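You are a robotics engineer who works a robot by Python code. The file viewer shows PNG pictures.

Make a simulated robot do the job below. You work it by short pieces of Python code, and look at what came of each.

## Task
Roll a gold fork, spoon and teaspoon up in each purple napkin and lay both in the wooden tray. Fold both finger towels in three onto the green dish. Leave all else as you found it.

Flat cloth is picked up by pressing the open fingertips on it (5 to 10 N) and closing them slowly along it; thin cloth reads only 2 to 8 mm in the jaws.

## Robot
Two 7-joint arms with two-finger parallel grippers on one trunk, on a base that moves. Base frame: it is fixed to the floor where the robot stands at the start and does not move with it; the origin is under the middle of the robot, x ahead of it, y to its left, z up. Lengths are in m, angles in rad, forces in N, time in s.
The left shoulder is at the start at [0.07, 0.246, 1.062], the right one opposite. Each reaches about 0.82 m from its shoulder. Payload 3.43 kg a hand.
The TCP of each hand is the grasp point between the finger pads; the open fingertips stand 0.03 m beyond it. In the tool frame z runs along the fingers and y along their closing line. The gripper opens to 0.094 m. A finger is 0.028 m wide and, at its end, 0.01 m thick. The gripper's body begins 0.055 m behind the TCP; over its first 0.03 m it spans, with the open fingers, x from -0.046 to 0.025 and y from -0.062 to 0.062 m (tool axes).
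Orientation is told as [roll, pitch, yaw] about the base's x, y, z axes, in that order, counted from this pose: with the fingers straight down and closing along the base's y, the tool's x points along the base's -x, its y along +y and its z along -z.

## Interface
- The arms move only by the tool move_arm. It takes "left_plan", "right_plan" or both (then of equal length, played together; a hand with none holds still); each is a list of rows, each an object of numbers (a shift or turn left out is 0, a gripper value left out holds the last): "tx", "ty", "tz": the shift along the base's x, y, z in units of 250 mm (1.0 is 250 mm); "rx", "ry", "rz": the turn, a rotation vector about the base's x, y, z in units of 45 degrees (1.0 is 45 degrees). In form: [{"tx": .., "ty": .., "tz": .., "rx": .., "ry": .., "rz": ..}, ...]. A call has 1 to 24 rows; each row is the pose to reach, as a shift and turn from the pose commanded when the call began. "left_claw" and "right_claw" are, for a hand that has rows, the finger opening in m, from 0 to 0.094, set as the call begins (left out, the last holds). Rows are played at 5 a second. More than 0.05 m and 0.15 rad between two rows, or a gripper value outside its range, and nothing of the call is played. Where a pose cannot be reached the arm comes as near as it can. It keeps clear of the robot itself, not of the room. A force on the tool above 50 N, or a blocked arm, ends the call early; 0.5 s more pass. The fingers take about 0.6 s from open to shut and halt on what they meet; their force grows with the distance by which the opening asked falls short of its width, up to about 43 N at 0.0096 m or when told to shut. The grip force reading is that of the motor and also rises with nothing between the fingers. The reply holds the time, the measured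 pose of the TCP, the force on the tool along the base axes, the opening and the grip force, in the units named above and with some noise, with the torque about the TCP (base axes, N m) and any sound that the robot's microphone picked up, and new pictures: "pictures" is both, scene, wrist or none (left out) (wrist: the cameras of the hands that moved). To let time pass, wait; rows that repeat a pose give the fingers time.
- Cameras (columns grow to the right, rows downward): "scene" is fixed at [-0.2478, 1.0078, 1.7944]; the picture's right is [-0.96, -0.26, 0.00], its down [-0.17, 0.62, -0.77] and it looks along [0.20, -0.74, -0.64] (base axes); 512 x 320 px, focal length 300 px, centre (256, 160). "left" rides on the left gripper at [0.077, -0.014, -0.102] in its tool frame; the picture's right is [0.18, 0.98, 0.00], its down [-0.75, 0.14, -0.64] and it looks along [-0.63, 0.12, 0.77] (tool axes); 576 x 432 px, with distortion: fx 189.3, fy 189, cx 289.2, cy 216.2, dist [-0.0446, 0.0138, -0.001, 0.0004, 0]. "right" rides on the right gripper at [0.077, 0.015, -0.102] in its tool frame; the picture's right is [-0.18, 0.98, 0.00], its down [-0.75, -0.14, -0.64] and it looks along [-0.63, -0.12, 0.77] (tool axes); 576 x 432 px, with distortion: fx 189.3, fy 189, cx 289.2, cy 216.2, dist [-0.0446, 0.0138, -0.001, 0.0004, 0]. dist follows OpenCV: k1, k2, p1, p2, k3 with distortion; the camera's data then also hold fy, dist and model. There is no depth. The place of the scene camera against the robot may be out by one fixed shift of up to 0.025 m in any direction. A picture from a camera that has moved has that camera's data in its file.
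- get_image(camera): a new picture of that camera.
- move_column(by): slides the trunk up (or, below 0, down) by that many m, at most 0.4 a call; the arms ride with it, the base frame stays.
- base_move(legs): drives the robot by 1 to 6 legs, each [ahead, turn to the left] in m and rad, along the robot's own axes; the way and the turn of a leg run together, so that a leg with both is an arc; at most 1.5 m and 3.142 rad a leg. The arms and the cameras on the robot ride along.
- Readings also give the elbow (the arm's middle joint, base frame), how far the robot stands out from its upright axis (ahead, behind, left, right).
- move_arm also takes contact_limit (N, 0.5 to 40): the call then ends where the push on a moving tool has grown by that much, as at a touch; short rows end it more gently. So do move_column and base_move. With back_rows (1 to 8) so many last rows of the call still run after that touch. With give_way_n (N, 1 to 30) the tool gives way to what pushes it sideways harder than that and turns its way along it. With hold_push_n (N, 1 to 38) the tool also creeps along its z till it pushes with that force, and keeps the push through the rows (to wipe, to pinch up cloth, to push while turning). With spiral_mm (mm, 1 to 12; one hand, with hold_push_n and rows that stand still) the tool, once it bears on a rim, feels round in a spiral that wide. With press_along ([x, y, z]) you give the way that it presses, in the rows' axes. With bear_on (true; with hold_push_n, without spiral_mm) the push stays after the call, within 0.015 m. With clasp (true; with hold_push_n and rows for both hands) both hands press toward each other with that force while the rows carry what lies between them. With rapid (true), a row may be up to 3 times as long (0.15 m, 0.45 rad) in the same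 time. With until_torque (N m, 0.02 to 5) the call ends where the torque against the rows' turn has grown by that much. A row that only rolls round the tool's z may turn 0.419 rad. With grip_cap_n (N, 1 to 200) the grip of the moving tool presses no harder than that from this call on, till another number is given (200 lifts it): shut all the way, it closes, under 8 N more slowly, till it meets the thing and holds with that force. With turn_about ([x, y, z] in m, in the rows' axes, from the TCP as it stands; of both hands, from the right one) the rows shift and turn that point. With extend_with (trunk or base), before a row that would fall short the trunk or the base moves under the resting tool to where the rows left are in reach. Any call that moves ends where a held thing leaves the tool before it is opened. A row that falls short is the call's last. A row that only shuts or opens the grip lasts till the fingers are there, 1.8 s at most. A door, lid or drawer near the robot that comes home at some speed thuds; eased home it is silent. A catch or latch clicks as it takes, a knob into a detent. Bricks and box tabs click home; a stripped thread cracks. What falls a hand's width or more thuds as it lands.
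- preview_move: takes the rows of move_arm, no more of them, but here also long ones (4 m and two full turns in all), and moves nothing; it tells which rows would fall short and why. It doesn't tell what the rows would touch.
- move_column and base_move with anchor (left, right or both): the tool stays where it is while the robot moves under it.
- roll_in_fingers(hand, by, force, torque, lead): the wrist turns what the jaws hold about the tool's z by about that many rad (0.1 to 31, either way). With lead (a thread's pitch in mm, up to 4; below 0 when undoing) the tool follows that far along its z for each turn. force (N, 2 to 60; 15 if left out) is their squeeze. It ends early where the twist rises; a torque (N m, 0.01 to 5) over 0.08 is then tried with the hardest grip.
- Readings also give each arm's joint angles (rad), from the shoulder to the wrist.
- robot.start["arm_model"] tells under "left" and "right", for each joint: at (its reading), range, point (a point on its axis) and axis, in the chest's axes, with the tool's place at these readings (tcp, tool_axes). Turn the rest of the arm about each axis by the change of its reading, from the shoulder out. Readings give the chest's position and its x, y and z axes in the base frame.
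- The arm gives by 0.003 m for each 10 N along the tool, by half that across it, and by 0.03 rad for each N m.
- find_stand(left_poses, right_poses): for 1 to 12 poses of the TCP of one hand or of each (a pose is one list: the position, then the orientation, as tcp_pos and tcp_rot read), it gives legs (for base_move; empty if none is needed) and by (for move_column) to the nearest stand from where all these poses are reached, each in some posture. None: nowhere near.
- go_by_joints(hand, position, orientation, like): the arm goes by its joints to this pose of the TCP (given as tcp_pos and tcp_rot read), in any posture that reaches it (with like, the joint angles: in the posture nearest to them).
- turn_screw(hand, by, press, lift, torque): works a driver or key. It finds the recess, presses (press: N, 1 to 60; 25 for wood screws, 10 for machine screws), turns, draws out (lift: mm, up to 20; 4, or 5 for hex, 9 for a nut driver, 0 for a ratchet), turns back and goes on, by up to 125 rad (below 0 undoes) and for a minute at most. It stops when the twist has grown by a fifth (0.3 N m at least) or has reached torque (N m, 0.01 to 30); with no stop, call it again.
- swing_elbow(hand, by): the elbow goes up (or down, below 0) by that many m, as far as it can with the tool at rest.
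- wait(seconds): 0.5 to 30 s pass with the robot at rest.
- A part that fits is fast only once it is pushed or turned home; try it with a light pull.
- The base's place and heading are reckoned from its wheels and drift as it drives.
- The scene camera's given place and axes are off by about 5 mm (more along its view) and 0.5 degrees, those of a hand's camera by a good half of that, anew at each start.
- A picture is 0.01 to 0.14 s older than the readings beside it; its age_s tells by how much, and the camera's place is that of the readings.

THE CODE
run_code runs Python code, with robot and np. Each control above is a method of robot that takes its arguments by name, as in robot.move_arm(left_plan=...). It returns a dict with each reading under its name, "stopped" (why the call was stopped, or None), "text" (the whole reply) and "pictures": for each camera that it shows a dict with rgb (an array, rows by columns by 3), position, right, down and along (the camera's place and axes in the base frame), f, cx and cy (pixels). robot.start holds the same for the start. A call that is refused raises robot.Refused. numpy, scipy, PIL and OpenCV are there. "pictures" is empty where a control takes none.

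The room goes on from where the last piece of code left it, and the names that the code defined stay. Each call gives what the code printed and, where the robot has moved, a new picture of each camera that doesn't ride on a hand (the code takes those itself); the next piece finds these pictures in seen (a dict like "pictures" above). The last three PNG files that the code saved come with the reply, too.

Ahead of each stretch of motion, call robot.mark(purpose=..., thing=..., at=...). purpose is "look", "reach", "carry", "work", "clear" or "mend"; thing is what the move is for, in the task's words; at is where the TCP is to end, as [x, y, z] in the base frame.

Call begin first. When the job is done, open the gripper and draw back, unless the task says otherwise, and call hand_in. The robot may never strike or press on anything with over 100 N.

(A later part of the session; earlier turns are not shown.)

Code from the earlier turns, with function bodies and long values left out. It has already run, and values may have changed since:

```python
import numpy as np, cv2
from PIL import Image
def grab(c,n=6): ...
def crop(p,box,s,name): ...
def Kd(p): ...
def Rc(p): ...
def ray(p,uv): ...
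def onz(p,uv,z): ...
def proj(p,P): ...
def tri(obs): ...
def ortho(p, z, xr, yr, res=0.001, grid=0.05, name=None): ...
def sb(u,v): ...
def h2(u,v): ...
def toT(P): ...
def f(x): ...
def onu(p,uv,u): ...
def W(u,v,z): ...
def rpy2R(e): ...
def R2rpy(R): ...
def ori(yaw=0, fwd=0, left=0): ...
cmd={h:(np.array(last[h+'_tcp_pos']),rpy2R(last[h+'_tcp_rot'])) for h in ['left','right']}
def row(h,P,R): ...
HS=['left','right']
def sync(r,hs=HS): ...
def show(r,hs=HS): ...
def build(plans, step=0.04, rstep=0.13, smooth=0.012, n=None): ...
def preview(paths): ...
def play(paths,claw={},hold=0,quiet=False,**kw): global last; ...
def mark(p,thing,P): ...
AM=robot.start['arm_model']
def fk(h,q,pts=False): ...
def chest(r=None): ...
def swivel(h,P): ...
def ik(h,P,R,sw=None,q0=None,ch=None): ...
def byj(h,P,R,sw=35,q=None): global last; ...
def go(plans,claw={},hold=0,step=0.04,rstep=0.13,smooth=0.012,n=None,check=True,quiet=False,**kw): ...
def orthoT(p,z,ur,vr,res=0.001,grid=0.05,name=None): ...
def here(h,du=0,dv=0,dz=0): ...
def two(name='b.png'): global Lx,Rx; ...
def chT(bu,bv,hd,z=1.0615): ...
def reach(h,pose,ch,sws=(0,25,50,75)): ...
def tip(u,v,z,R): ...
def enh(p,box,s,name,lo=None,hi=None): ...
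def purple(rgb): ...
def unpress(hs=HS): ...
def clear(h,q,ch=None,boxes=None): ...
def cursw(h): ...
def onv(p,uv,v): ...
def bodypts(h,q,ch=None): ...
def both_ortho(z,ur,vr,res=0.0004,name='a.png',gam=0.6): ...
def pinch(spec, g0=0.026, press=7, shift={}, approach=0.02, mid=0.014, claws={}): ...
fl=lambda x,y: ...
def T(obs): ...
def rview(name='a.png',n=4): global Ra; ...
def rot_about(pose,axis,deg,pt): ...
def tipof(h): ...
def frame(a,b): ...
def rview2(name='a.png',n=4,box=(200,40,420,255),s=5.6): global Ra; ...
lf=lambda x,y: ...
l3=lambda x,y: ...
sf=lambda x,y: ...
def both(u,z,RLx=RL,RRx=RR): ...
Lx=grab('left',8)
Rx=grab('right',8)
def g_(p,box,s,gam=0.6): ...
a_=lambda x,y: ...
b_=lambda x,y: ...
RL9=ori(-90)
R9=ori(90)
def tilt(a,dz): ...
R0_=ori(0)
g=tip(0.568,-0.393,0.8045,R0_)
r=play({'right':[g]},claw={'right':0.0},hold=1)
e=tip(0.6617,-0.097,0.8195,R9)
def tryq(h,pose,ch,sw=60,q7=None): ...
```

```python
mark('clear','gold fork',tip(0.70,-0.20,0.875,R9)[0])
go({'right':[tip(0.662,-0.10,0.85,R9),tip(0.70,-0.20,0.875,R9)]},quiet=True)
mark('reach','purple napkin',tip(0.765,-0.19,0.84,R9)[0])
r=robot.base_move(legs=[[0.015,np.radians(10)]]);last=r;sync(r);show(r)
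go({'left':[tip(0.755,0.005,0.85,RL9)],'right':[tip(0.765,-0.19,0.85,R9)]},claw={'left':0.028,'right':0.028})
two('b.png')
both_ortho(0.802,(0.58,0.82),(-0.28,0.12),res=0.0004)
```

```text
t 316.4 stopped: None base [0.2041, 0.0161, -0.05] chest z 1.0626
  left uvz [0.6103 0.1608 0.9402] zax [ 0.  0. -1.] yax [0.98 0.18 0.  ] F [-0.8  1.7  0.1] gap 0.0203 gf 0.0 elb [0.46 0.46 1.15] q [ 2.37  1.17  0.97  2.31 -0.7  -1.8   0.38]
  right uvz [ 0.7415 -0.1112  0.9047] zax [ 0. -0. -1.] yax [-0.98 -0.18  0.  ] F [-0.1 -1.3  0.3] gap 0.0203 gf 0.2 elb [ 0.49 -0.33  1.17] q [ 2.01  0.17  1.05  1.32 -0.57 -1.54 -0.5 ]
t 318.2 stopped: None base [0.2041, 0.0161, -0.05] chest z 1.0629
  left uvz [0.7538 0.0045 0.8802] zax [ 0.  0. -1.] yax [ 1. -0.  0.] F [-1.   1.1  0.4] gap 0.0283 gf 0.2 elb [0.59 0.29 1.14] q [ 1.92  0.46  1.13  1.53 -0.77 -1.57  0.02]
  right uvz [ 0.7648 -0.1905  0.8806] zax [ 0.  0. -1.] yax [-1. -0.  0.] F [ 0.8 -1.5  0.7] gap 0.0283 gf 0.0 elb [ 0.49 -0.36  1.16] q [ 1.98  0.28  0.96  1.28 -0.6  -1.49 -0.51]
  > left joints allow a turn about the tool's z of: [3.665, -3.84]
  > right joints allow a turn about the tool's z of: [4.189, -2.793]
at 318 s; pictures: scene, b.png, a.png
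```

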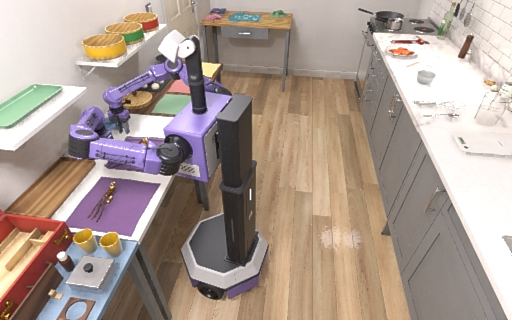

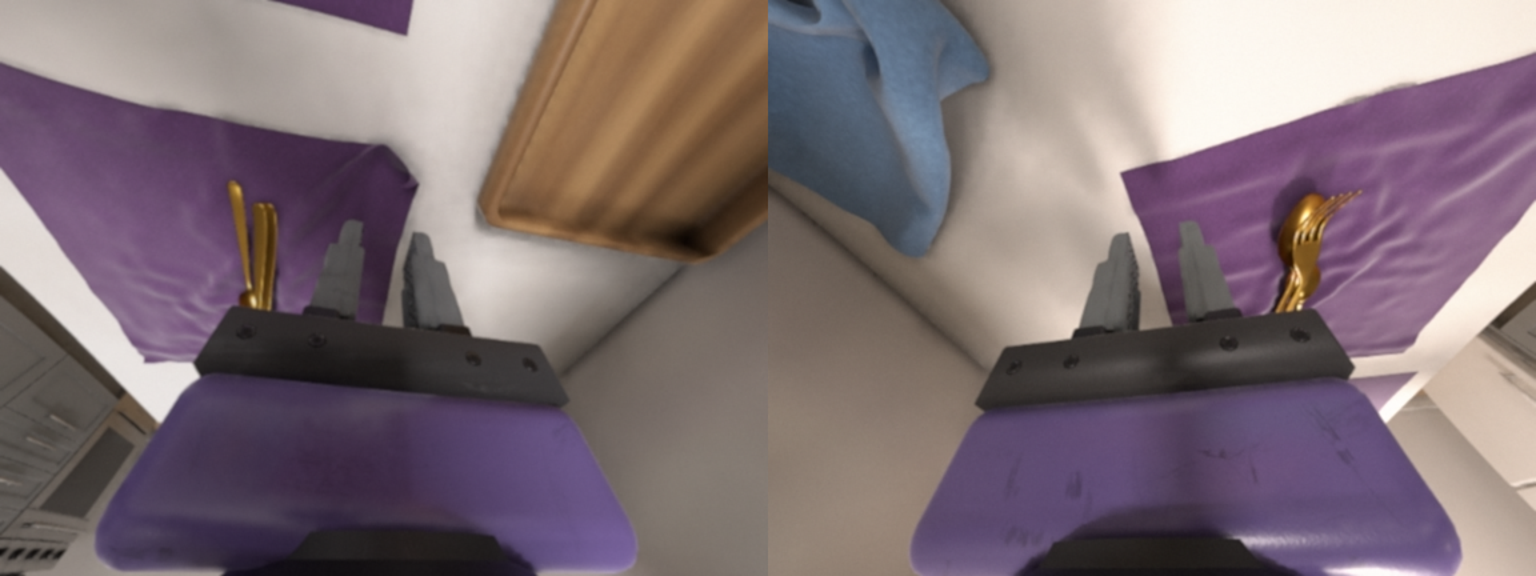

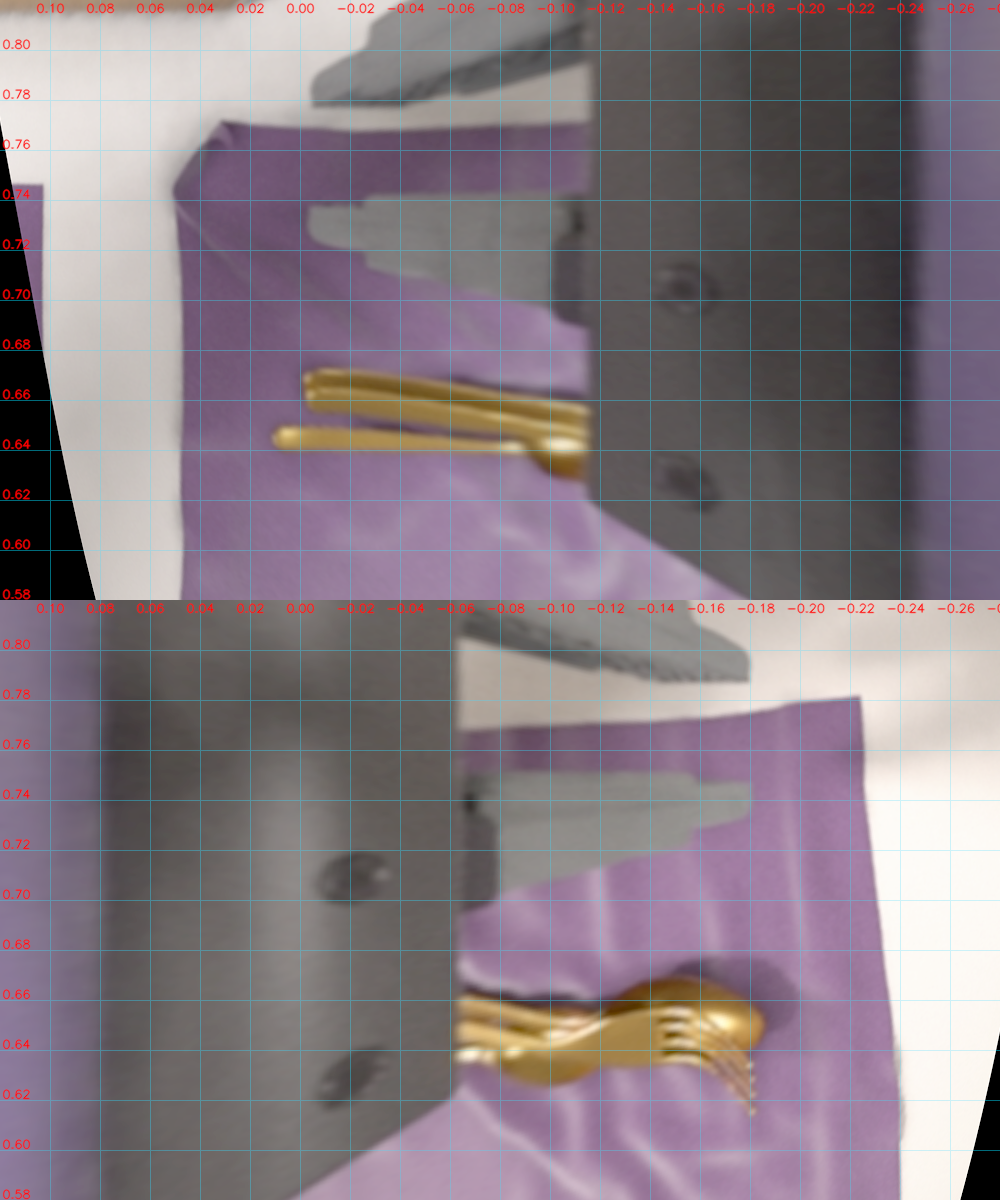

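```python
crop(Rx,(360,120,470,245),8,'c.png')
vl,vr=0.008,-0.200
mark('reach','purple napkin',tip(0.767,vr,0.801,R9)[0])
r=pinch({'left':(0.758,vl,RL9),'right':(0.767,vr,R9)},g0=0.028)
two('b.png')
```

```text
t 329.1 stopped: None base [0.2041, 0.0161, -0.05] chest z 1.0632
  left uvz [0.7569 0.0073 0.8309] zax [ 0.01 -0.   -1.  ] yax [ 1.   -0.    0.01] F [-2.   0.3  6.1] gap 0.0018 gf 42.9 elb [0.59 0.28 1.12] q [ 1.85  0.45  1.08  1.52 -0.87 -1.45 -0.02]
  right uvz [ 0.7659 -0.2001  0.831 ] zax [ 0.01 -0.   -1.  ] yax [-1.   -0.   -0.01] F [-0.7 -2.1  6.2] gap 0.0059 gf 7.2 elb [ 0.5  -0.36  1.14] q [ 1.88  0.28  0.94  1.27 -0.7  -1.39 -0.55]
  > left joints allow a turn about the tool's z of: [3.142, -3.84]
  > right joints allow a turn about the tool's z of: [4.189, -2.618]
at 329 s; pictures: scene, c.png, b.png
```

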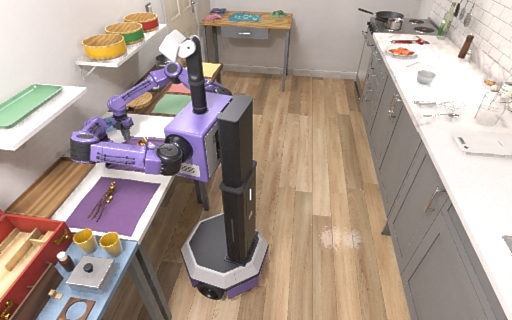

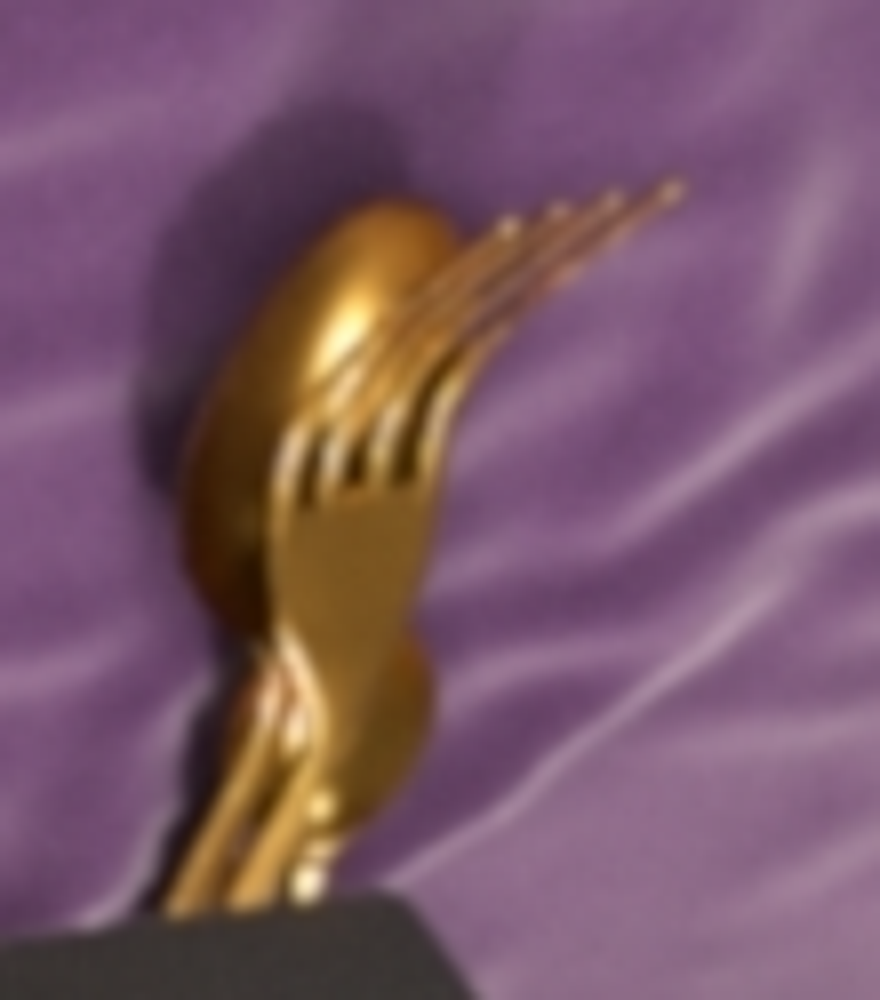

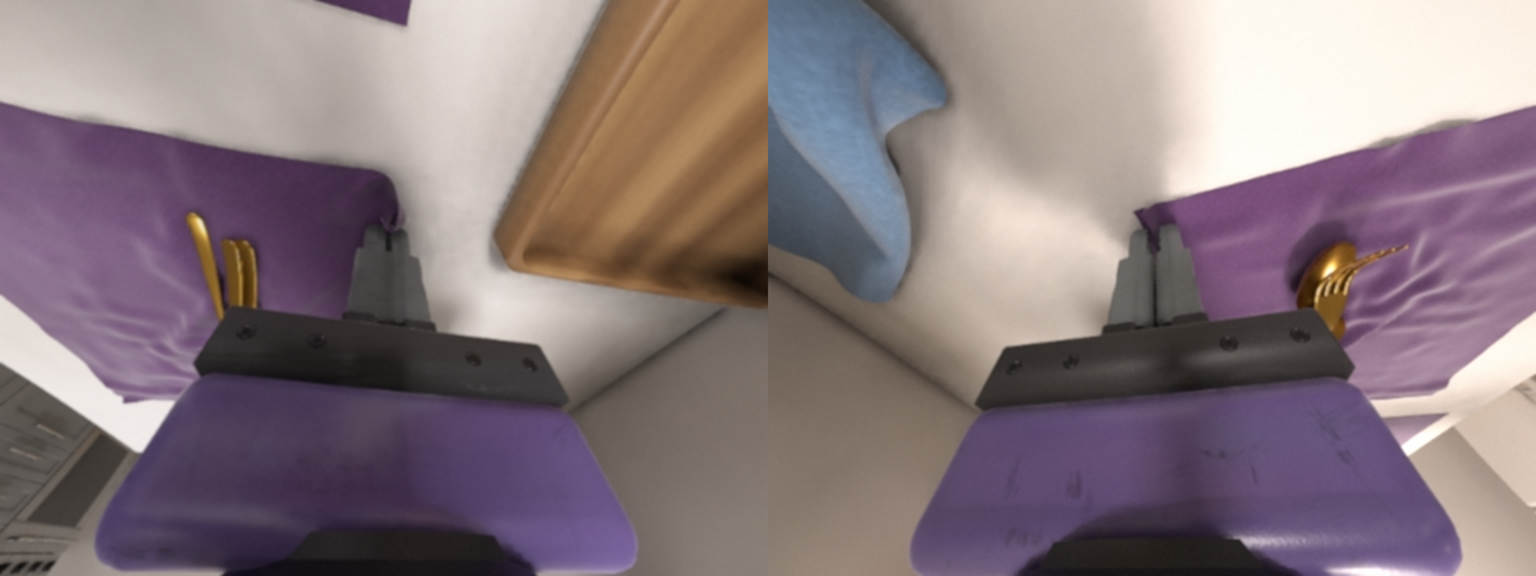

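```python
r=robot.get_image(camera='right');print({k:r[k] for k in r if 'gap' in k or 'gripper' in k})
print('tine near', toT(onu(Rx,((1407-768)/1.3333,247/1.3333),0.65)),toT(onu(Rx,((1407-768)/1.3333,247/1.3333),0.64)))
crop(Rx,(250,130,500,260),5,'a.png')
```

```text
{}
tine near [ 0.65   -0.2013  0.8366] [ 0.64   -0.1938  0.827 ]
at 329 s; pictures: a.png
```

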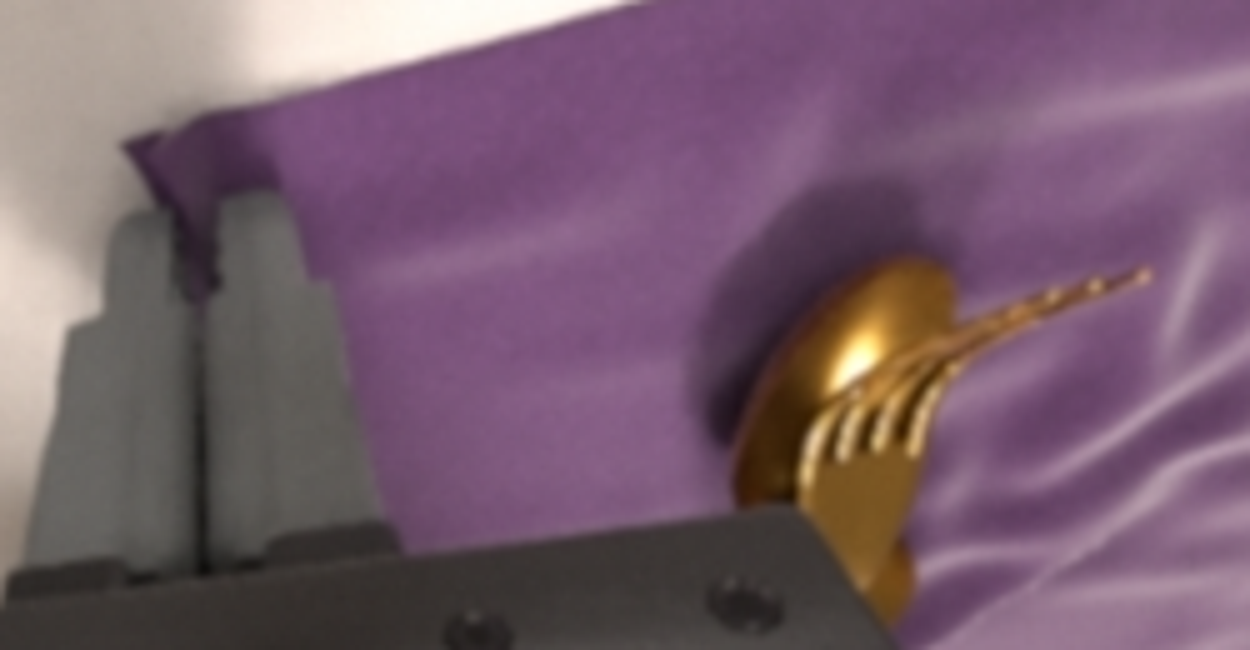

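```python
r=play({'right':[cmd['right']]},claw={'right':0.0})
```

```text
t 329.4 stopped: None base [0.2041, 0.0161, -0.05] chest z 1.0632
  right uvz [ 0.7659 -0.2001  0.831 ] zax [ 0.01 -0.   -1.  ] yax [-1.   -0.   -0.01] F [-0.4 -2.2  5.9] gap 0.0059 gf 7.4 elb [ 0.5  -0.36  1.14] q [ 1.88  0.28  0.94  1.27 -0.7  -1.39 -0.55]
  > right joints allow a turn about the tool's z of: [4.189, -2.618]
at 329 s; pictures: scene
```

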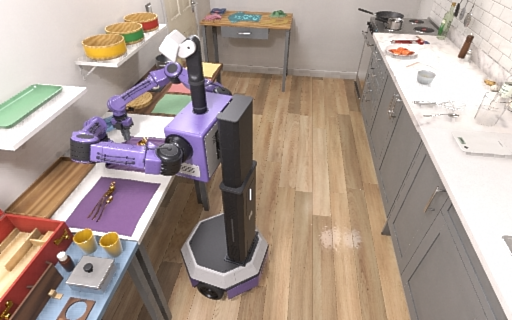

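```python
print(last['text'])
```

```text
t: 329.4
left_tcp_pos: [0.7504, 0.0995, 0.8309]
left_tcp_rot: [0.007, -0.002, -1.449]
left_contact_force: [-1.7, -0.2, 6.2]
left_mean force: [-1.76, -0.14, 6.12]
left_wrist_torque: [0.03, -0.06, 0.0]
left_finger_gap: 0.0018
left_gripper_force: 42.9
left_joint angles: [1.847, 0.449, 1.082, 1.518, -0.873, -1.454, -0.021]
left_elbow: [0.556, 0.353, 1.124]
right_tcp_pos: [0.7846, -0.1053, 0.831]
right_tcp_rot: [-0.007, 0.004, 1.695]
right_contact_force: [-0.1, -2.2, 5.9]
right_mean force: [-0.31, -2.21, 6.01]
right_wrist_torque: [0.19, 0.09, -0.01]
right_finger_gap: 0.0059
right_gripper_force: 7.4
right_joint angles: [1.885, 0.284, 0.942, 1.274, -0.7, -1.393, -0.548]
right_elbow: [0.536, -0.299, 1.135]
right joints allow a turn about the tool's z of: [4.189, -2.618]
trunk travel left (down, up): [-0.643, 0.197]
robot x, y, heading: [0.2041, 0.0161, -0.05]
stands out: [0.64, 0.27, 0.43, 0.38]
chest position: [0.2033, 0.0208, 1.0632]
chest axes: [[0.9989, -0.0464, 0.0014], [0.0464, 0.9989, 0.0001], [-0.0014, -0.0001, 1.0]]
at 329 s; pictures: none, as the robot has not moved
```

```python
mark('work','purple napkin',tip(0.638,vr,0.84,R9)[0])
r=play({'left':[tip(0.756,vl,0.804,RL9)],'right':[tip(0.765,vr,0.804,R9)]},claw={'right':0.0},grip_cap_n=200)
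```

```text
t 330.4 stopped: None base [0.2041, 0.0161, -0.05] chest z 1.0632
  left uvz [0.7574 0.0082 0.8339] zax [-0.    0.01 -1.  ] yax [ 1. -0. -0.] F [-0.4  0.9 -0.1] gap 0.0018 gf 42.7 elb [0.59 0.28 1.13] q [ 1.86  0.45  1.08  1.52 -0.85 -1.47 -0.02]
  right uvz [ 0.7657 -0.2003  0.8332] zax [-0.01  0.   -1.  ] yax [-1. -0.  0.] F [ 0.3 -1.2  1. ] gap 0.0018 gf 43.0 elb [ 0.5  -0.36  1.14] q [ 1.89  0.29  0.94  1.27 -0.68 -1.4  -0.55]
  > left joints allow a turn about the tool's z of: [3.316, -3.84]
  > right joints allow a turn about the tool's z of: [4.189, -2.618]
at 330 s; pictures: scene
```

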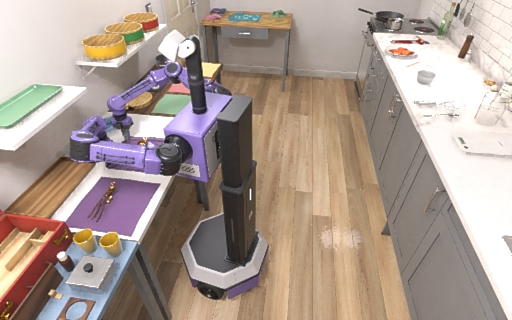

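```python
aL=[(0.74,0.832),(0.705,0.858),(0.665,0.858),(0.626,0.829)]
aR=[(0.748,0.834),(0.712,0.864),(0.672,0.868),(0.636,0.847)]
go({'left':[tip(u,vl,z,RL9) for u,z in aL],'right':[tip(u,vr,z,R9) for u,z in aR]},step=0.018,smooth=0.008)
two('b.png')
```

```text
t 333.0 stopped: None base [0.2041, 0.0161, -0.05] chest z 1.0629
  left uvz [0.6273 0.0081 0.859 ] zax [-0.01  0.   -1.  ] yax [ 1.   -0.   -0.01] F [-0.7  0.7  0.3] gap 0.0018 gf 43.0 elb [0.57 0.32 1.17] q [ 2.04  0.56  1.06  2.03 -0.9  -1.41  0.31]
  right uvz [ 0.6374 -0.2006  0.8769] zax [-0.01  0.   -1.  ] yax [-1.   -0.    0.01] F [ 0.4 -0.6  0.9] gap 0.0018 gf 42.0 elb [ 0.43 -0.43  1.2 ] q [ 2.2   0.55  0.88  1.92 -0.76 -1.33 -0.3 ]
  > left joints allow a turn about the tool's z of: [4.014, -3.84]
  > right joints allow a turn about the tool's z of: [4.363, -3.491]
at 333 s; pictures: scene, b.png
```

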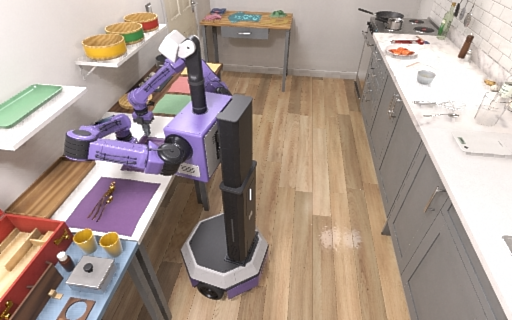

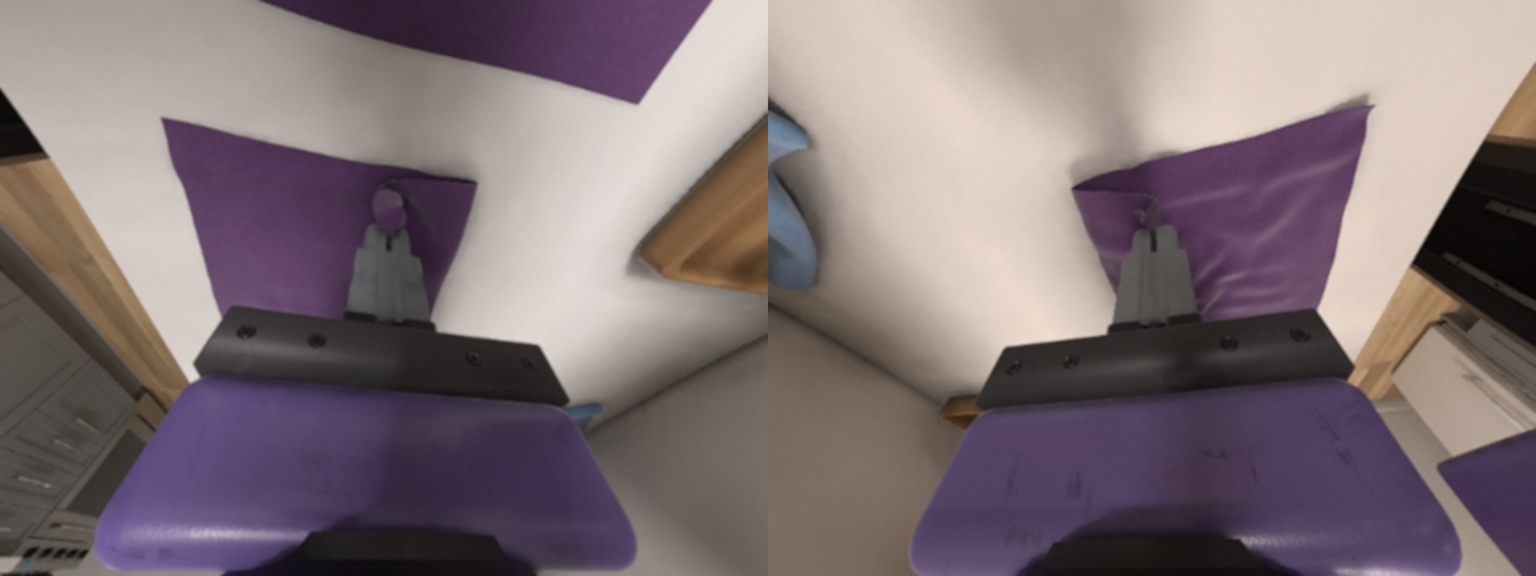

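```python
both_ortho(0.805,(0.46,0.76),(-0.28,0.12),res=0.0005)
Image.fromarray(np.hstack([g_(Lx,(240,110,380,240),5),g_(Rx,(210,110,350,240),5)])).save('b.png')
```

```text
at 333 s; pictures: a.png, b.png
```

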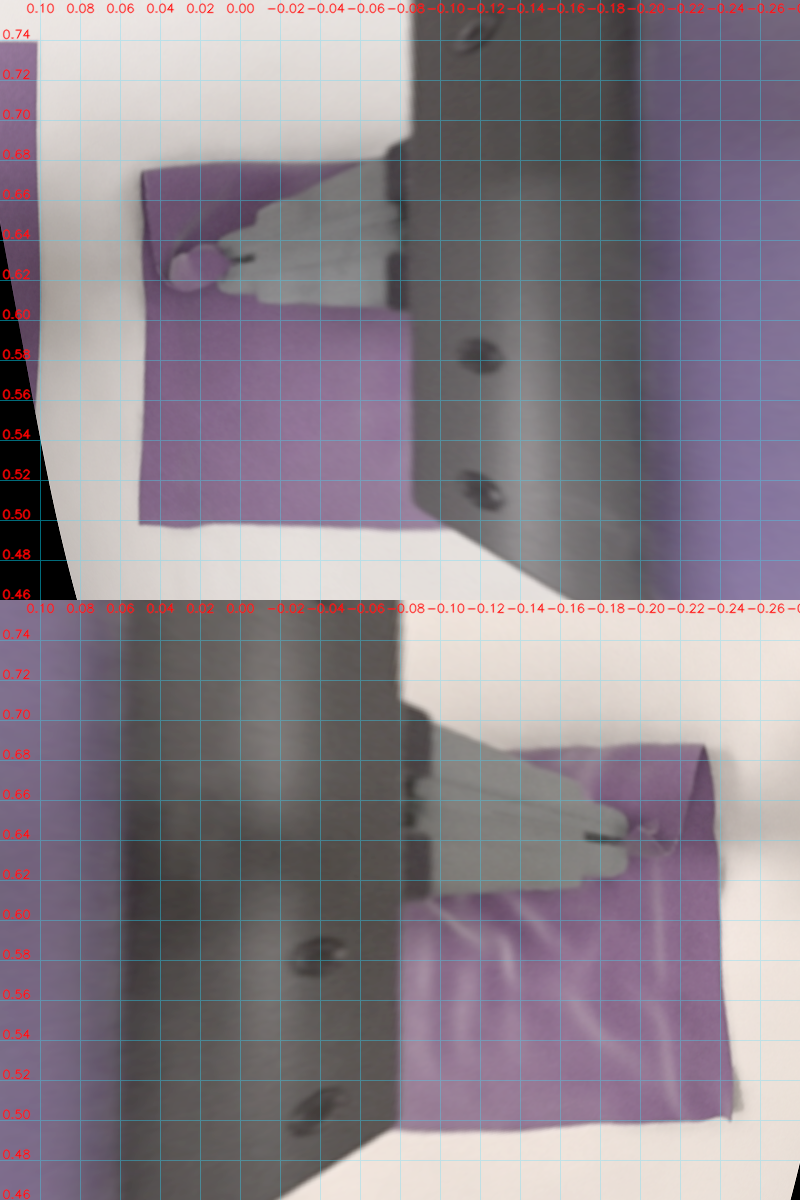

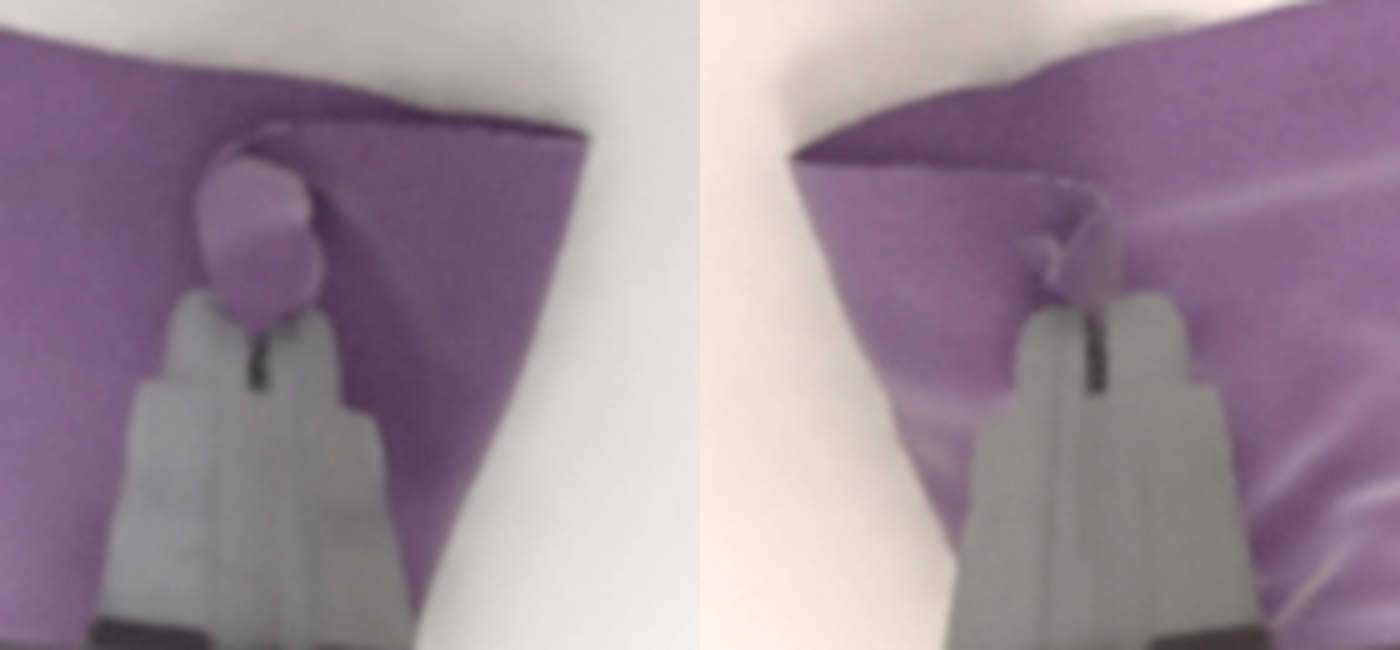

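```python
play({h:[cmd[h]] for h in HS},claw={'left':0.028,'right':0.028},quiet=True)
vl,vr=0.008,-0.198
mark('reach','purple napkin',tip(0.509,vr,0.801,R9)[0])
go({'left':[tip(0.595,vl,0.822,RL9),tip(0.55,vl,0.845,RL9),tip(0.512,vl,0.845,RL9)],'right':[tip(0.60,vr,0.843,R9),tip(0.55,vr,0.847,R9),tip(0.512,vr,0.845,R9)]},step=0.025,smooth=0.008)
two('b.png')
both_ortho(0.802,(0.46,0.76),(-0.28,0.12),res=0.0005)
```

```text
t 335.3 stopped: None base [0.2041, 0.0161, -0.05] chest z 1.0622
  left uvz [0.513  0.0087 0.8749] zax [-0.  0. -1.] yax [ 1. -0. -0.] F [-0.   0.8  0.5] gap 0.0276 gf 0.1 elb [0.56 0.31 1.2 ] q [ 2.18  0.53  1.1   2.36 -0.89 -1.33  0.61]
  right uvz [ 0.5133 -0.1981  0.8745] zax [-0.01  0.   -1.  ] yax [-1.   -0.    0.01] F [ 1.3 -1.   0.9] gap 0.0276 gf 0.1 elb [ 0.37 -0.46  1.22] q [ 2.4   0.73  0.8   2.39 -0.88 -1.26 -0.06]
  > left joints allow a turn about the tool's z of: [4.538, -3.491]
  > right joints allow a turn about the tool's z of: [4.363, -3.316]
at 335 s; pictures: scene, b.png, a.png
```

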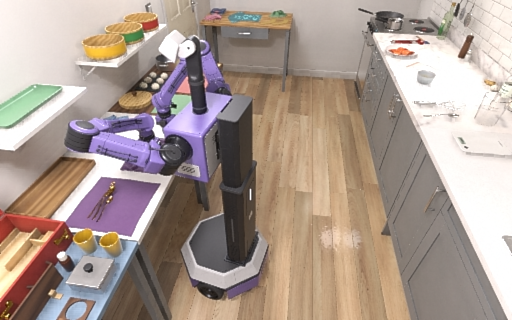

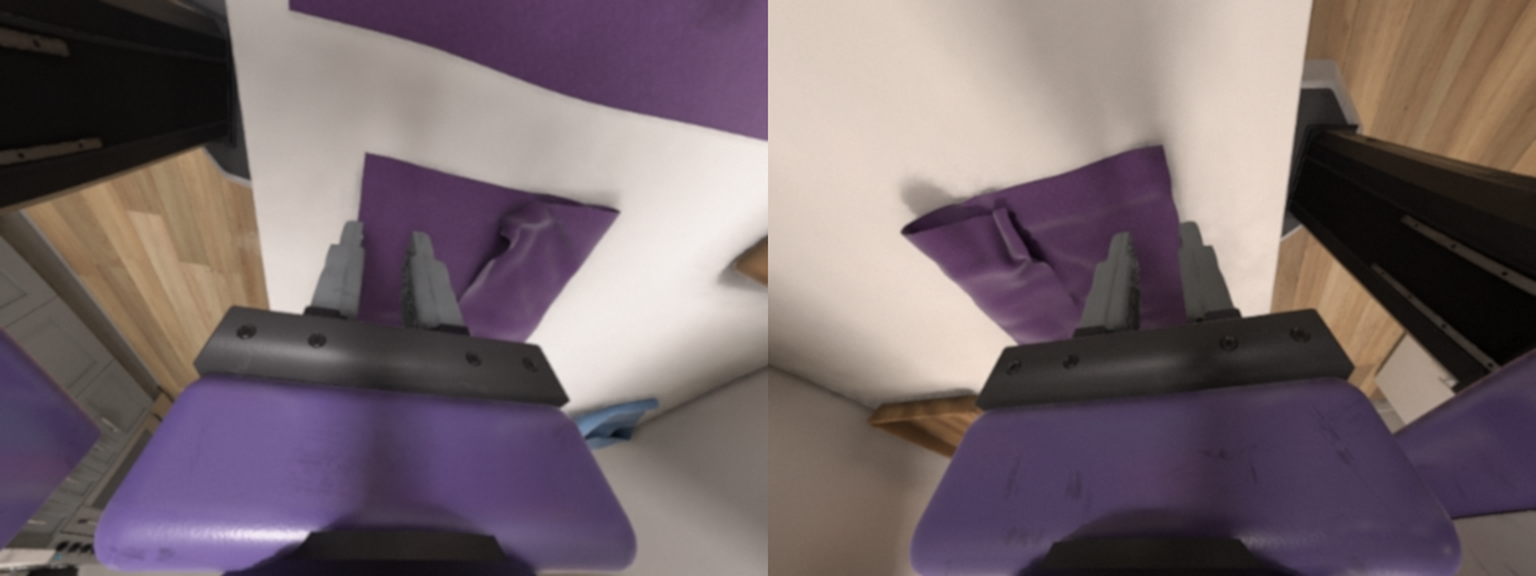

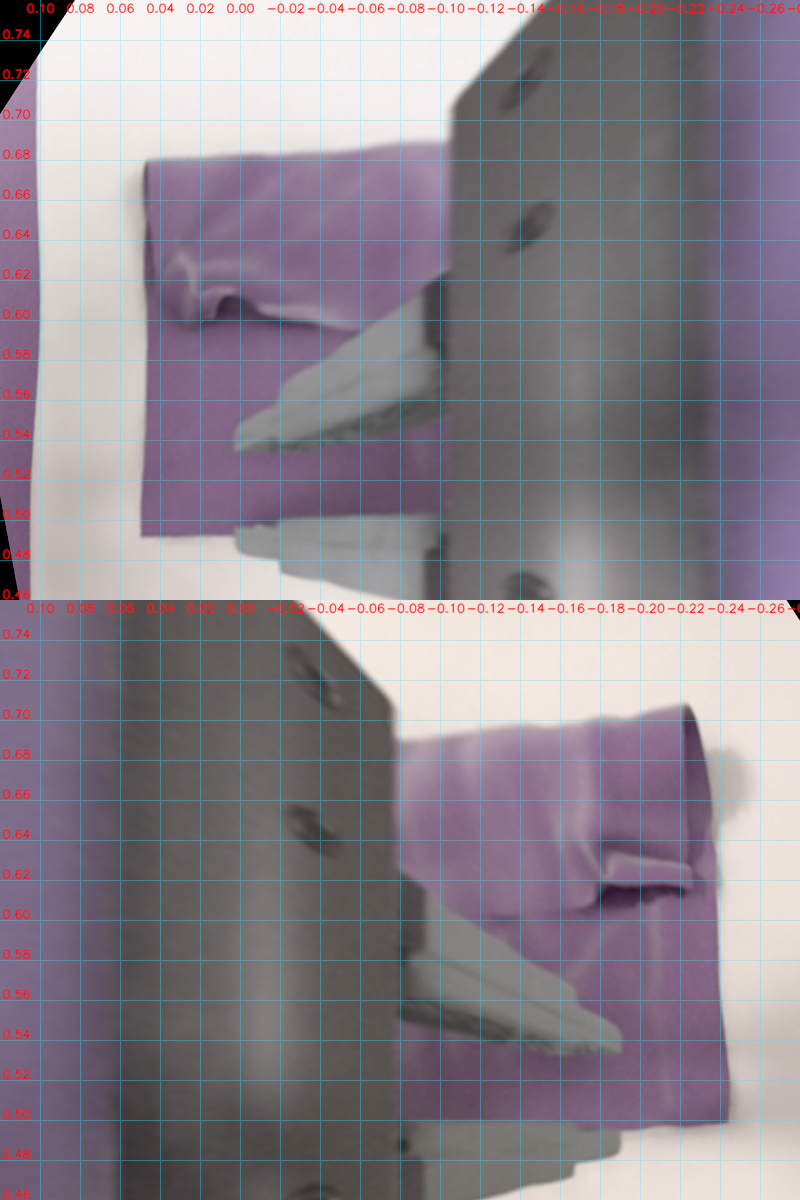

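```python
r=pinch({'left':(0.5035,vl,RL9),'right':(0.508,vr,R9)},g0=0.028)
two('b.png')
both_ortho(0.803,(0.46,0.76),(-0.28,0.12),res=0.0005)
```

```text
t 343.6 stopped: None base [0.2041, 0.0161, -0.05] chest z 1.0624
  left uvz [0.5041 0.0083 0.831 ] zax [-0. -0. -1.] yax [ 1.  0. -0.] F [0.3 0.8 7.4] gap 0.0021 gf 17.6 elb [0.57 0.29 1.18] q [ 2.09  0.48  1.02  2.37 -1.08 -1.23  0.67]
  right uvz [ 0.5087 -0.1982  0.831 ] zax [-0.01  0.   -1.  ] yax [-1.   -0.    0.01] F [-0.  -1.7  3.7] gap 0.0018 gf 43.3 elb [ 0.4  -0.46  1.2 ] q [ 2.29  0.69  0.75  2.39 -1.06 -1.15 -0.01]
  > left joints allow a turn about the tool's z of: [4.014, -3.665]
  > right joints allow a turn about the tool's z of: [4.538, -3.142]
at 344 s; pictures: scene, b.png, a.png
```

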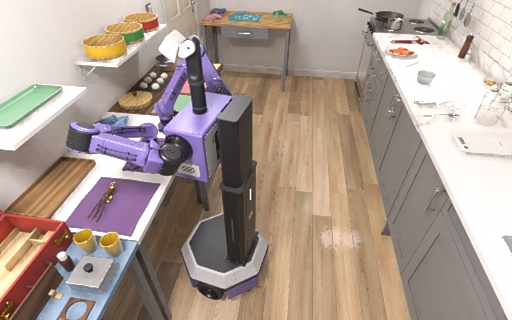

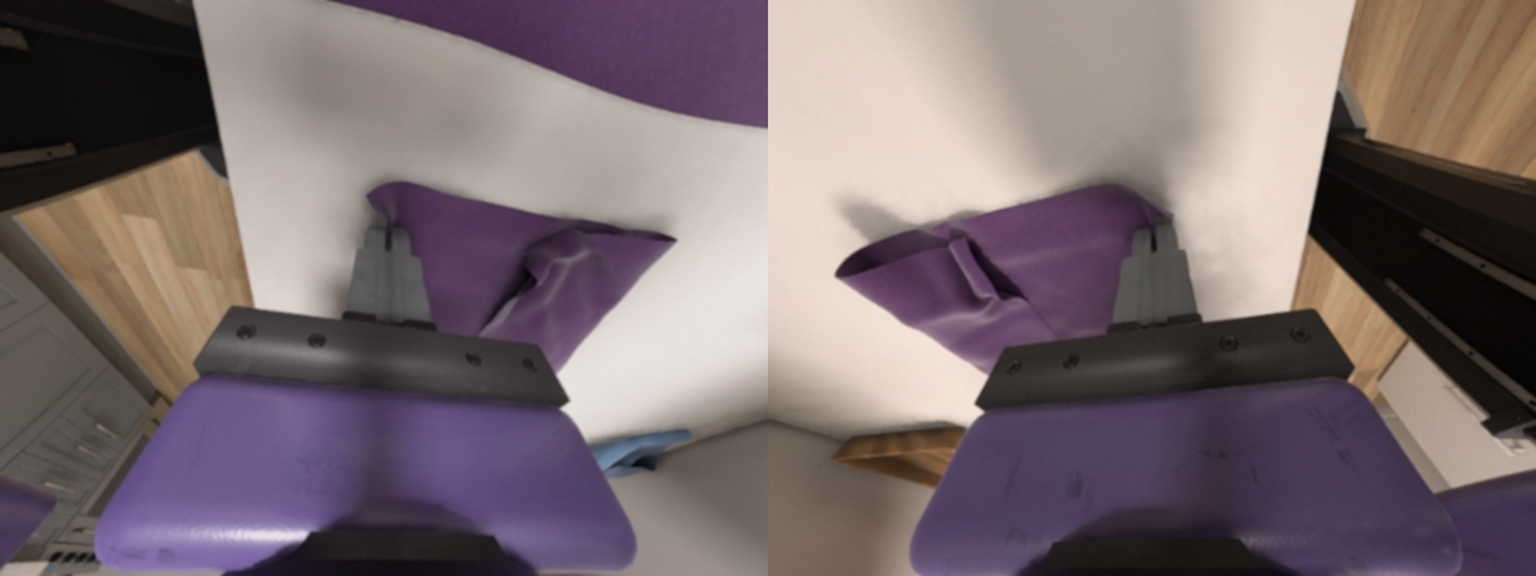

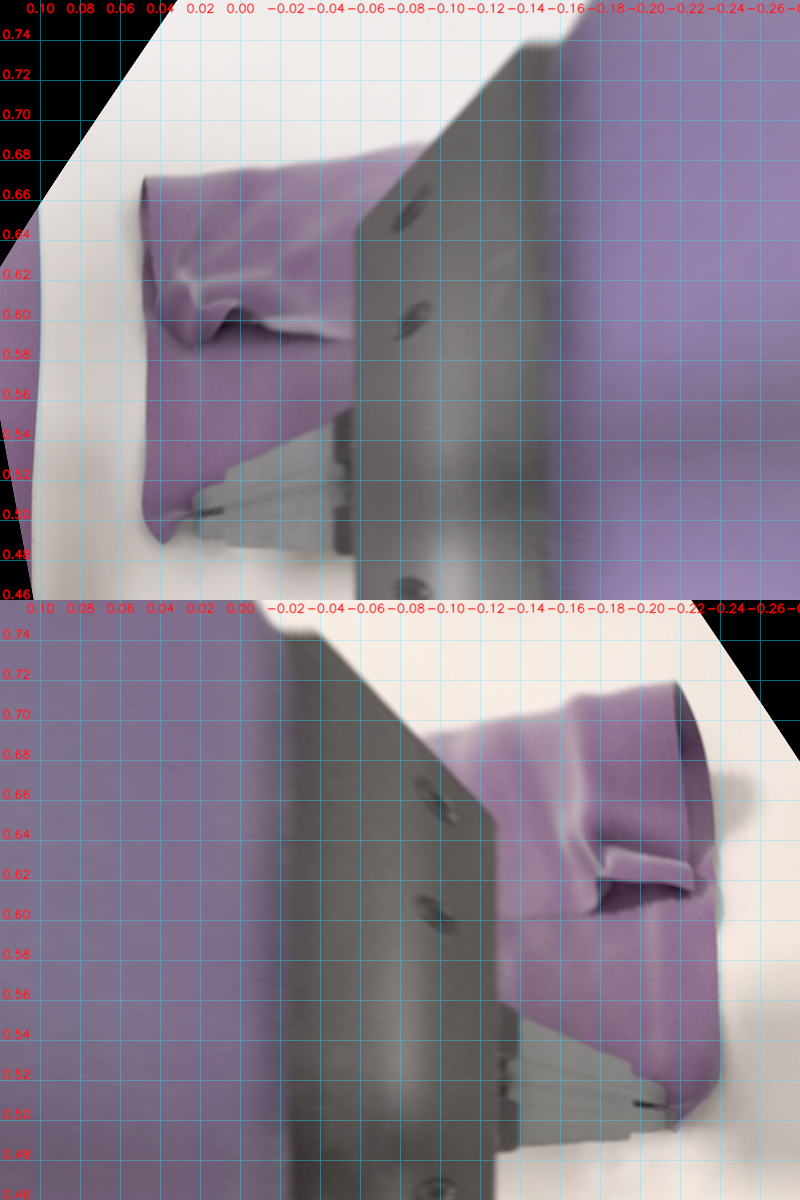

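```python
aL=[(0.507,0.812),(0.528,0.855),(0.585,0.897),(0.648,0.897),(0.698,0.862),(0.716,0.813)]
aR=[(0.512,0.812),(0.532,0.857),(0.588,0.902),(0.648,0.902),(0.696,0.868),(0.712,0.82)]
mark('work','purple napkin',tip(0.712,vr,0.82,R9)[0])
go({'left':[tip(u,vl,z,RL9) for u,z in aL],'right':[tip(u,vr,z,R9) for u,z in aR]},step=0.022,smooth=0.008)
two('b.png')
both_ortho(0.805,(0.56,0.80),(-0.28,0.12),res=0.0004)
```

```text
t 347.4 stopped: None base [0.2041, 0.0161, -0.05] chest z 1.0616
  left uvz [0.7165 0.0077 0.8439] zax [-0.01  0.01 -1.  ] yax [ 1.    0.   -0.01] F [-0.9 -0.5  0.2] gap 0.0021 gf 17.5 elb [0.59 0.3  1.14] q [ 1.93  0.49  1.06  1.7  -0.86 -1.45  0.08]
  right uvz [ 0.7123 -0.1986  0.85  ] zax [ 0.  0. -1.] yax [-1.  0.  0.] F [ 0.3 -0.8  1.4] gap 0.0018 gf 42.7 elb [ 0.47 -0.39  1.17] q [ 2.04  0.4   0.9   1.58 -0.72 -1.34 -0.44]
  > left joints allow a turn about the tool's z of: [3.316, -3.84]
  > right joints allow a turn about the tool's z of: [4.189, -2.967]
at 347 s; pictures: scene, b.png, a.png
```

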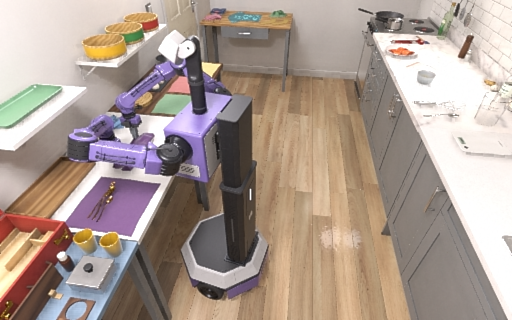

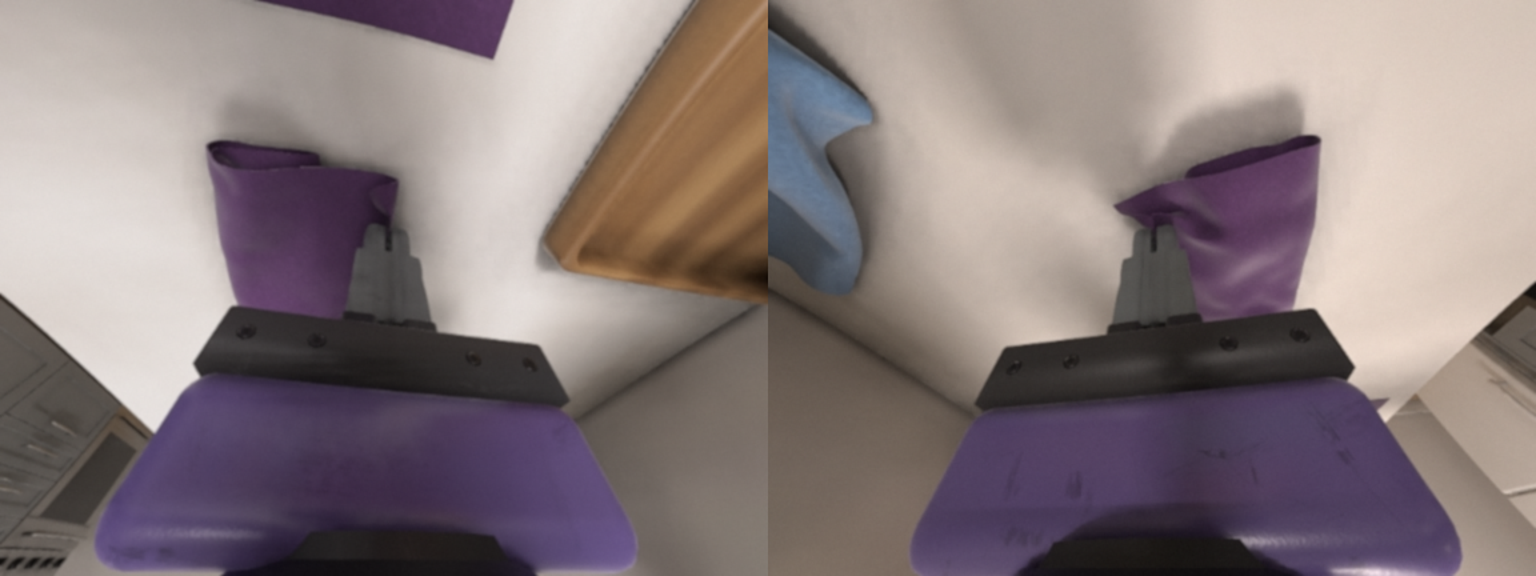

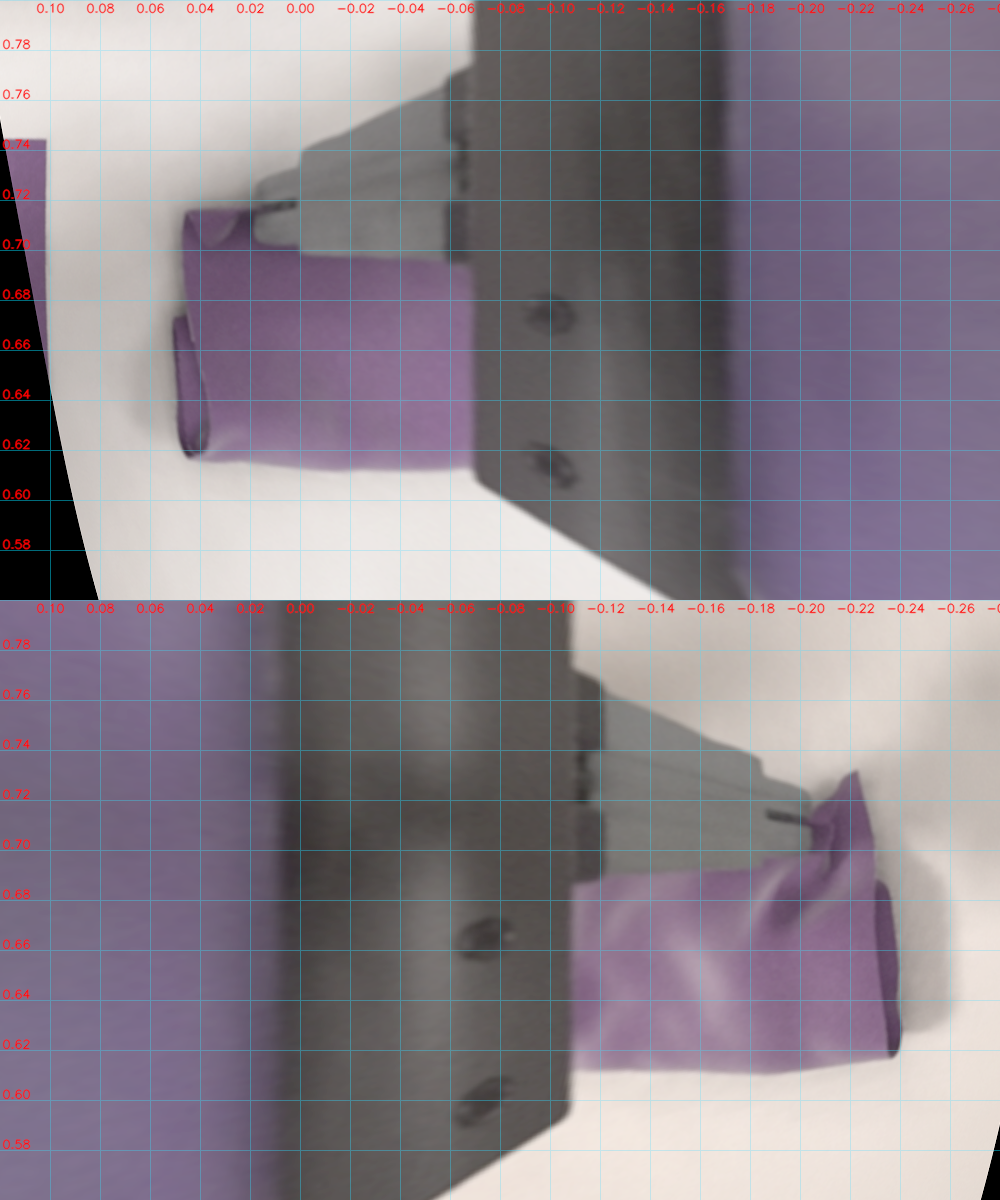

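```python
go({'left':[tip(0.721,vl,0.809,RL9)],'right':[tip(0.725,vr,0.811,R9)]},step=0.012,quiet=True)
play({h:[cmd[h]] for h in HS},claw={'left':0.028,'right':0.028},quiet=True)
go({'left':[tip(0.75,vl,0.808,RL9),tip(0.745,vl+0.005,0.845,RL9)],'right':[tip(0.755,vr,0.809,R9),tip(0.75,vr-0.005,0.85,R9)]},step=0.025,smooth=0.008,quiet=True)
mark('reach','purple napkin',tip(0.66,-0.222,0.803,R9)[0])
go({'left':[tip(0.652,0.034,0.85,RL9)],'right':[tip(0.66,-0.222,0.855,R9)]},claw={'left':0.085,'right':0.085},step=0.03)
two('b.png')
both_ortho(0.81,(0.56,0.80),(-0.28,0.12),res=0.0004)
```

```text
t 352.3 stopped: None base [0.2041, 0.0161, -0.05] chest z 1.0626
  left uvz [0.653  0.034  0.8808] zax [-0.  0. -1.] yax [ 1.  0. -0.] F [-0.6  1.4 -0.2] gap 0.0851 gf 0.0 elb [0.56 0.34 1.17] q [ 2.09  0.64  1.05  2.   -0.84 -1.48  0.22]
  right uvz [ 0.6605 -0.2218  0.8845] zax [ 0.  0. -1.] yax [-1.  0.  0.] F [ 0.1 -2.   1.2] gap 0.0847 gf 0.1 elb [ 0.43 -0.43  1.2 ] q [ 2.18  0.58  0.88  1.83 -0.74 -1.38 -0.36]
  > left joints allow a turn about the tool's z of: [4.014, -4.014]
  > right joints allow a turn about the tool's z of: [4.363, -3.491]
at 352 s; pictures: scene, b.png, a.png
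```

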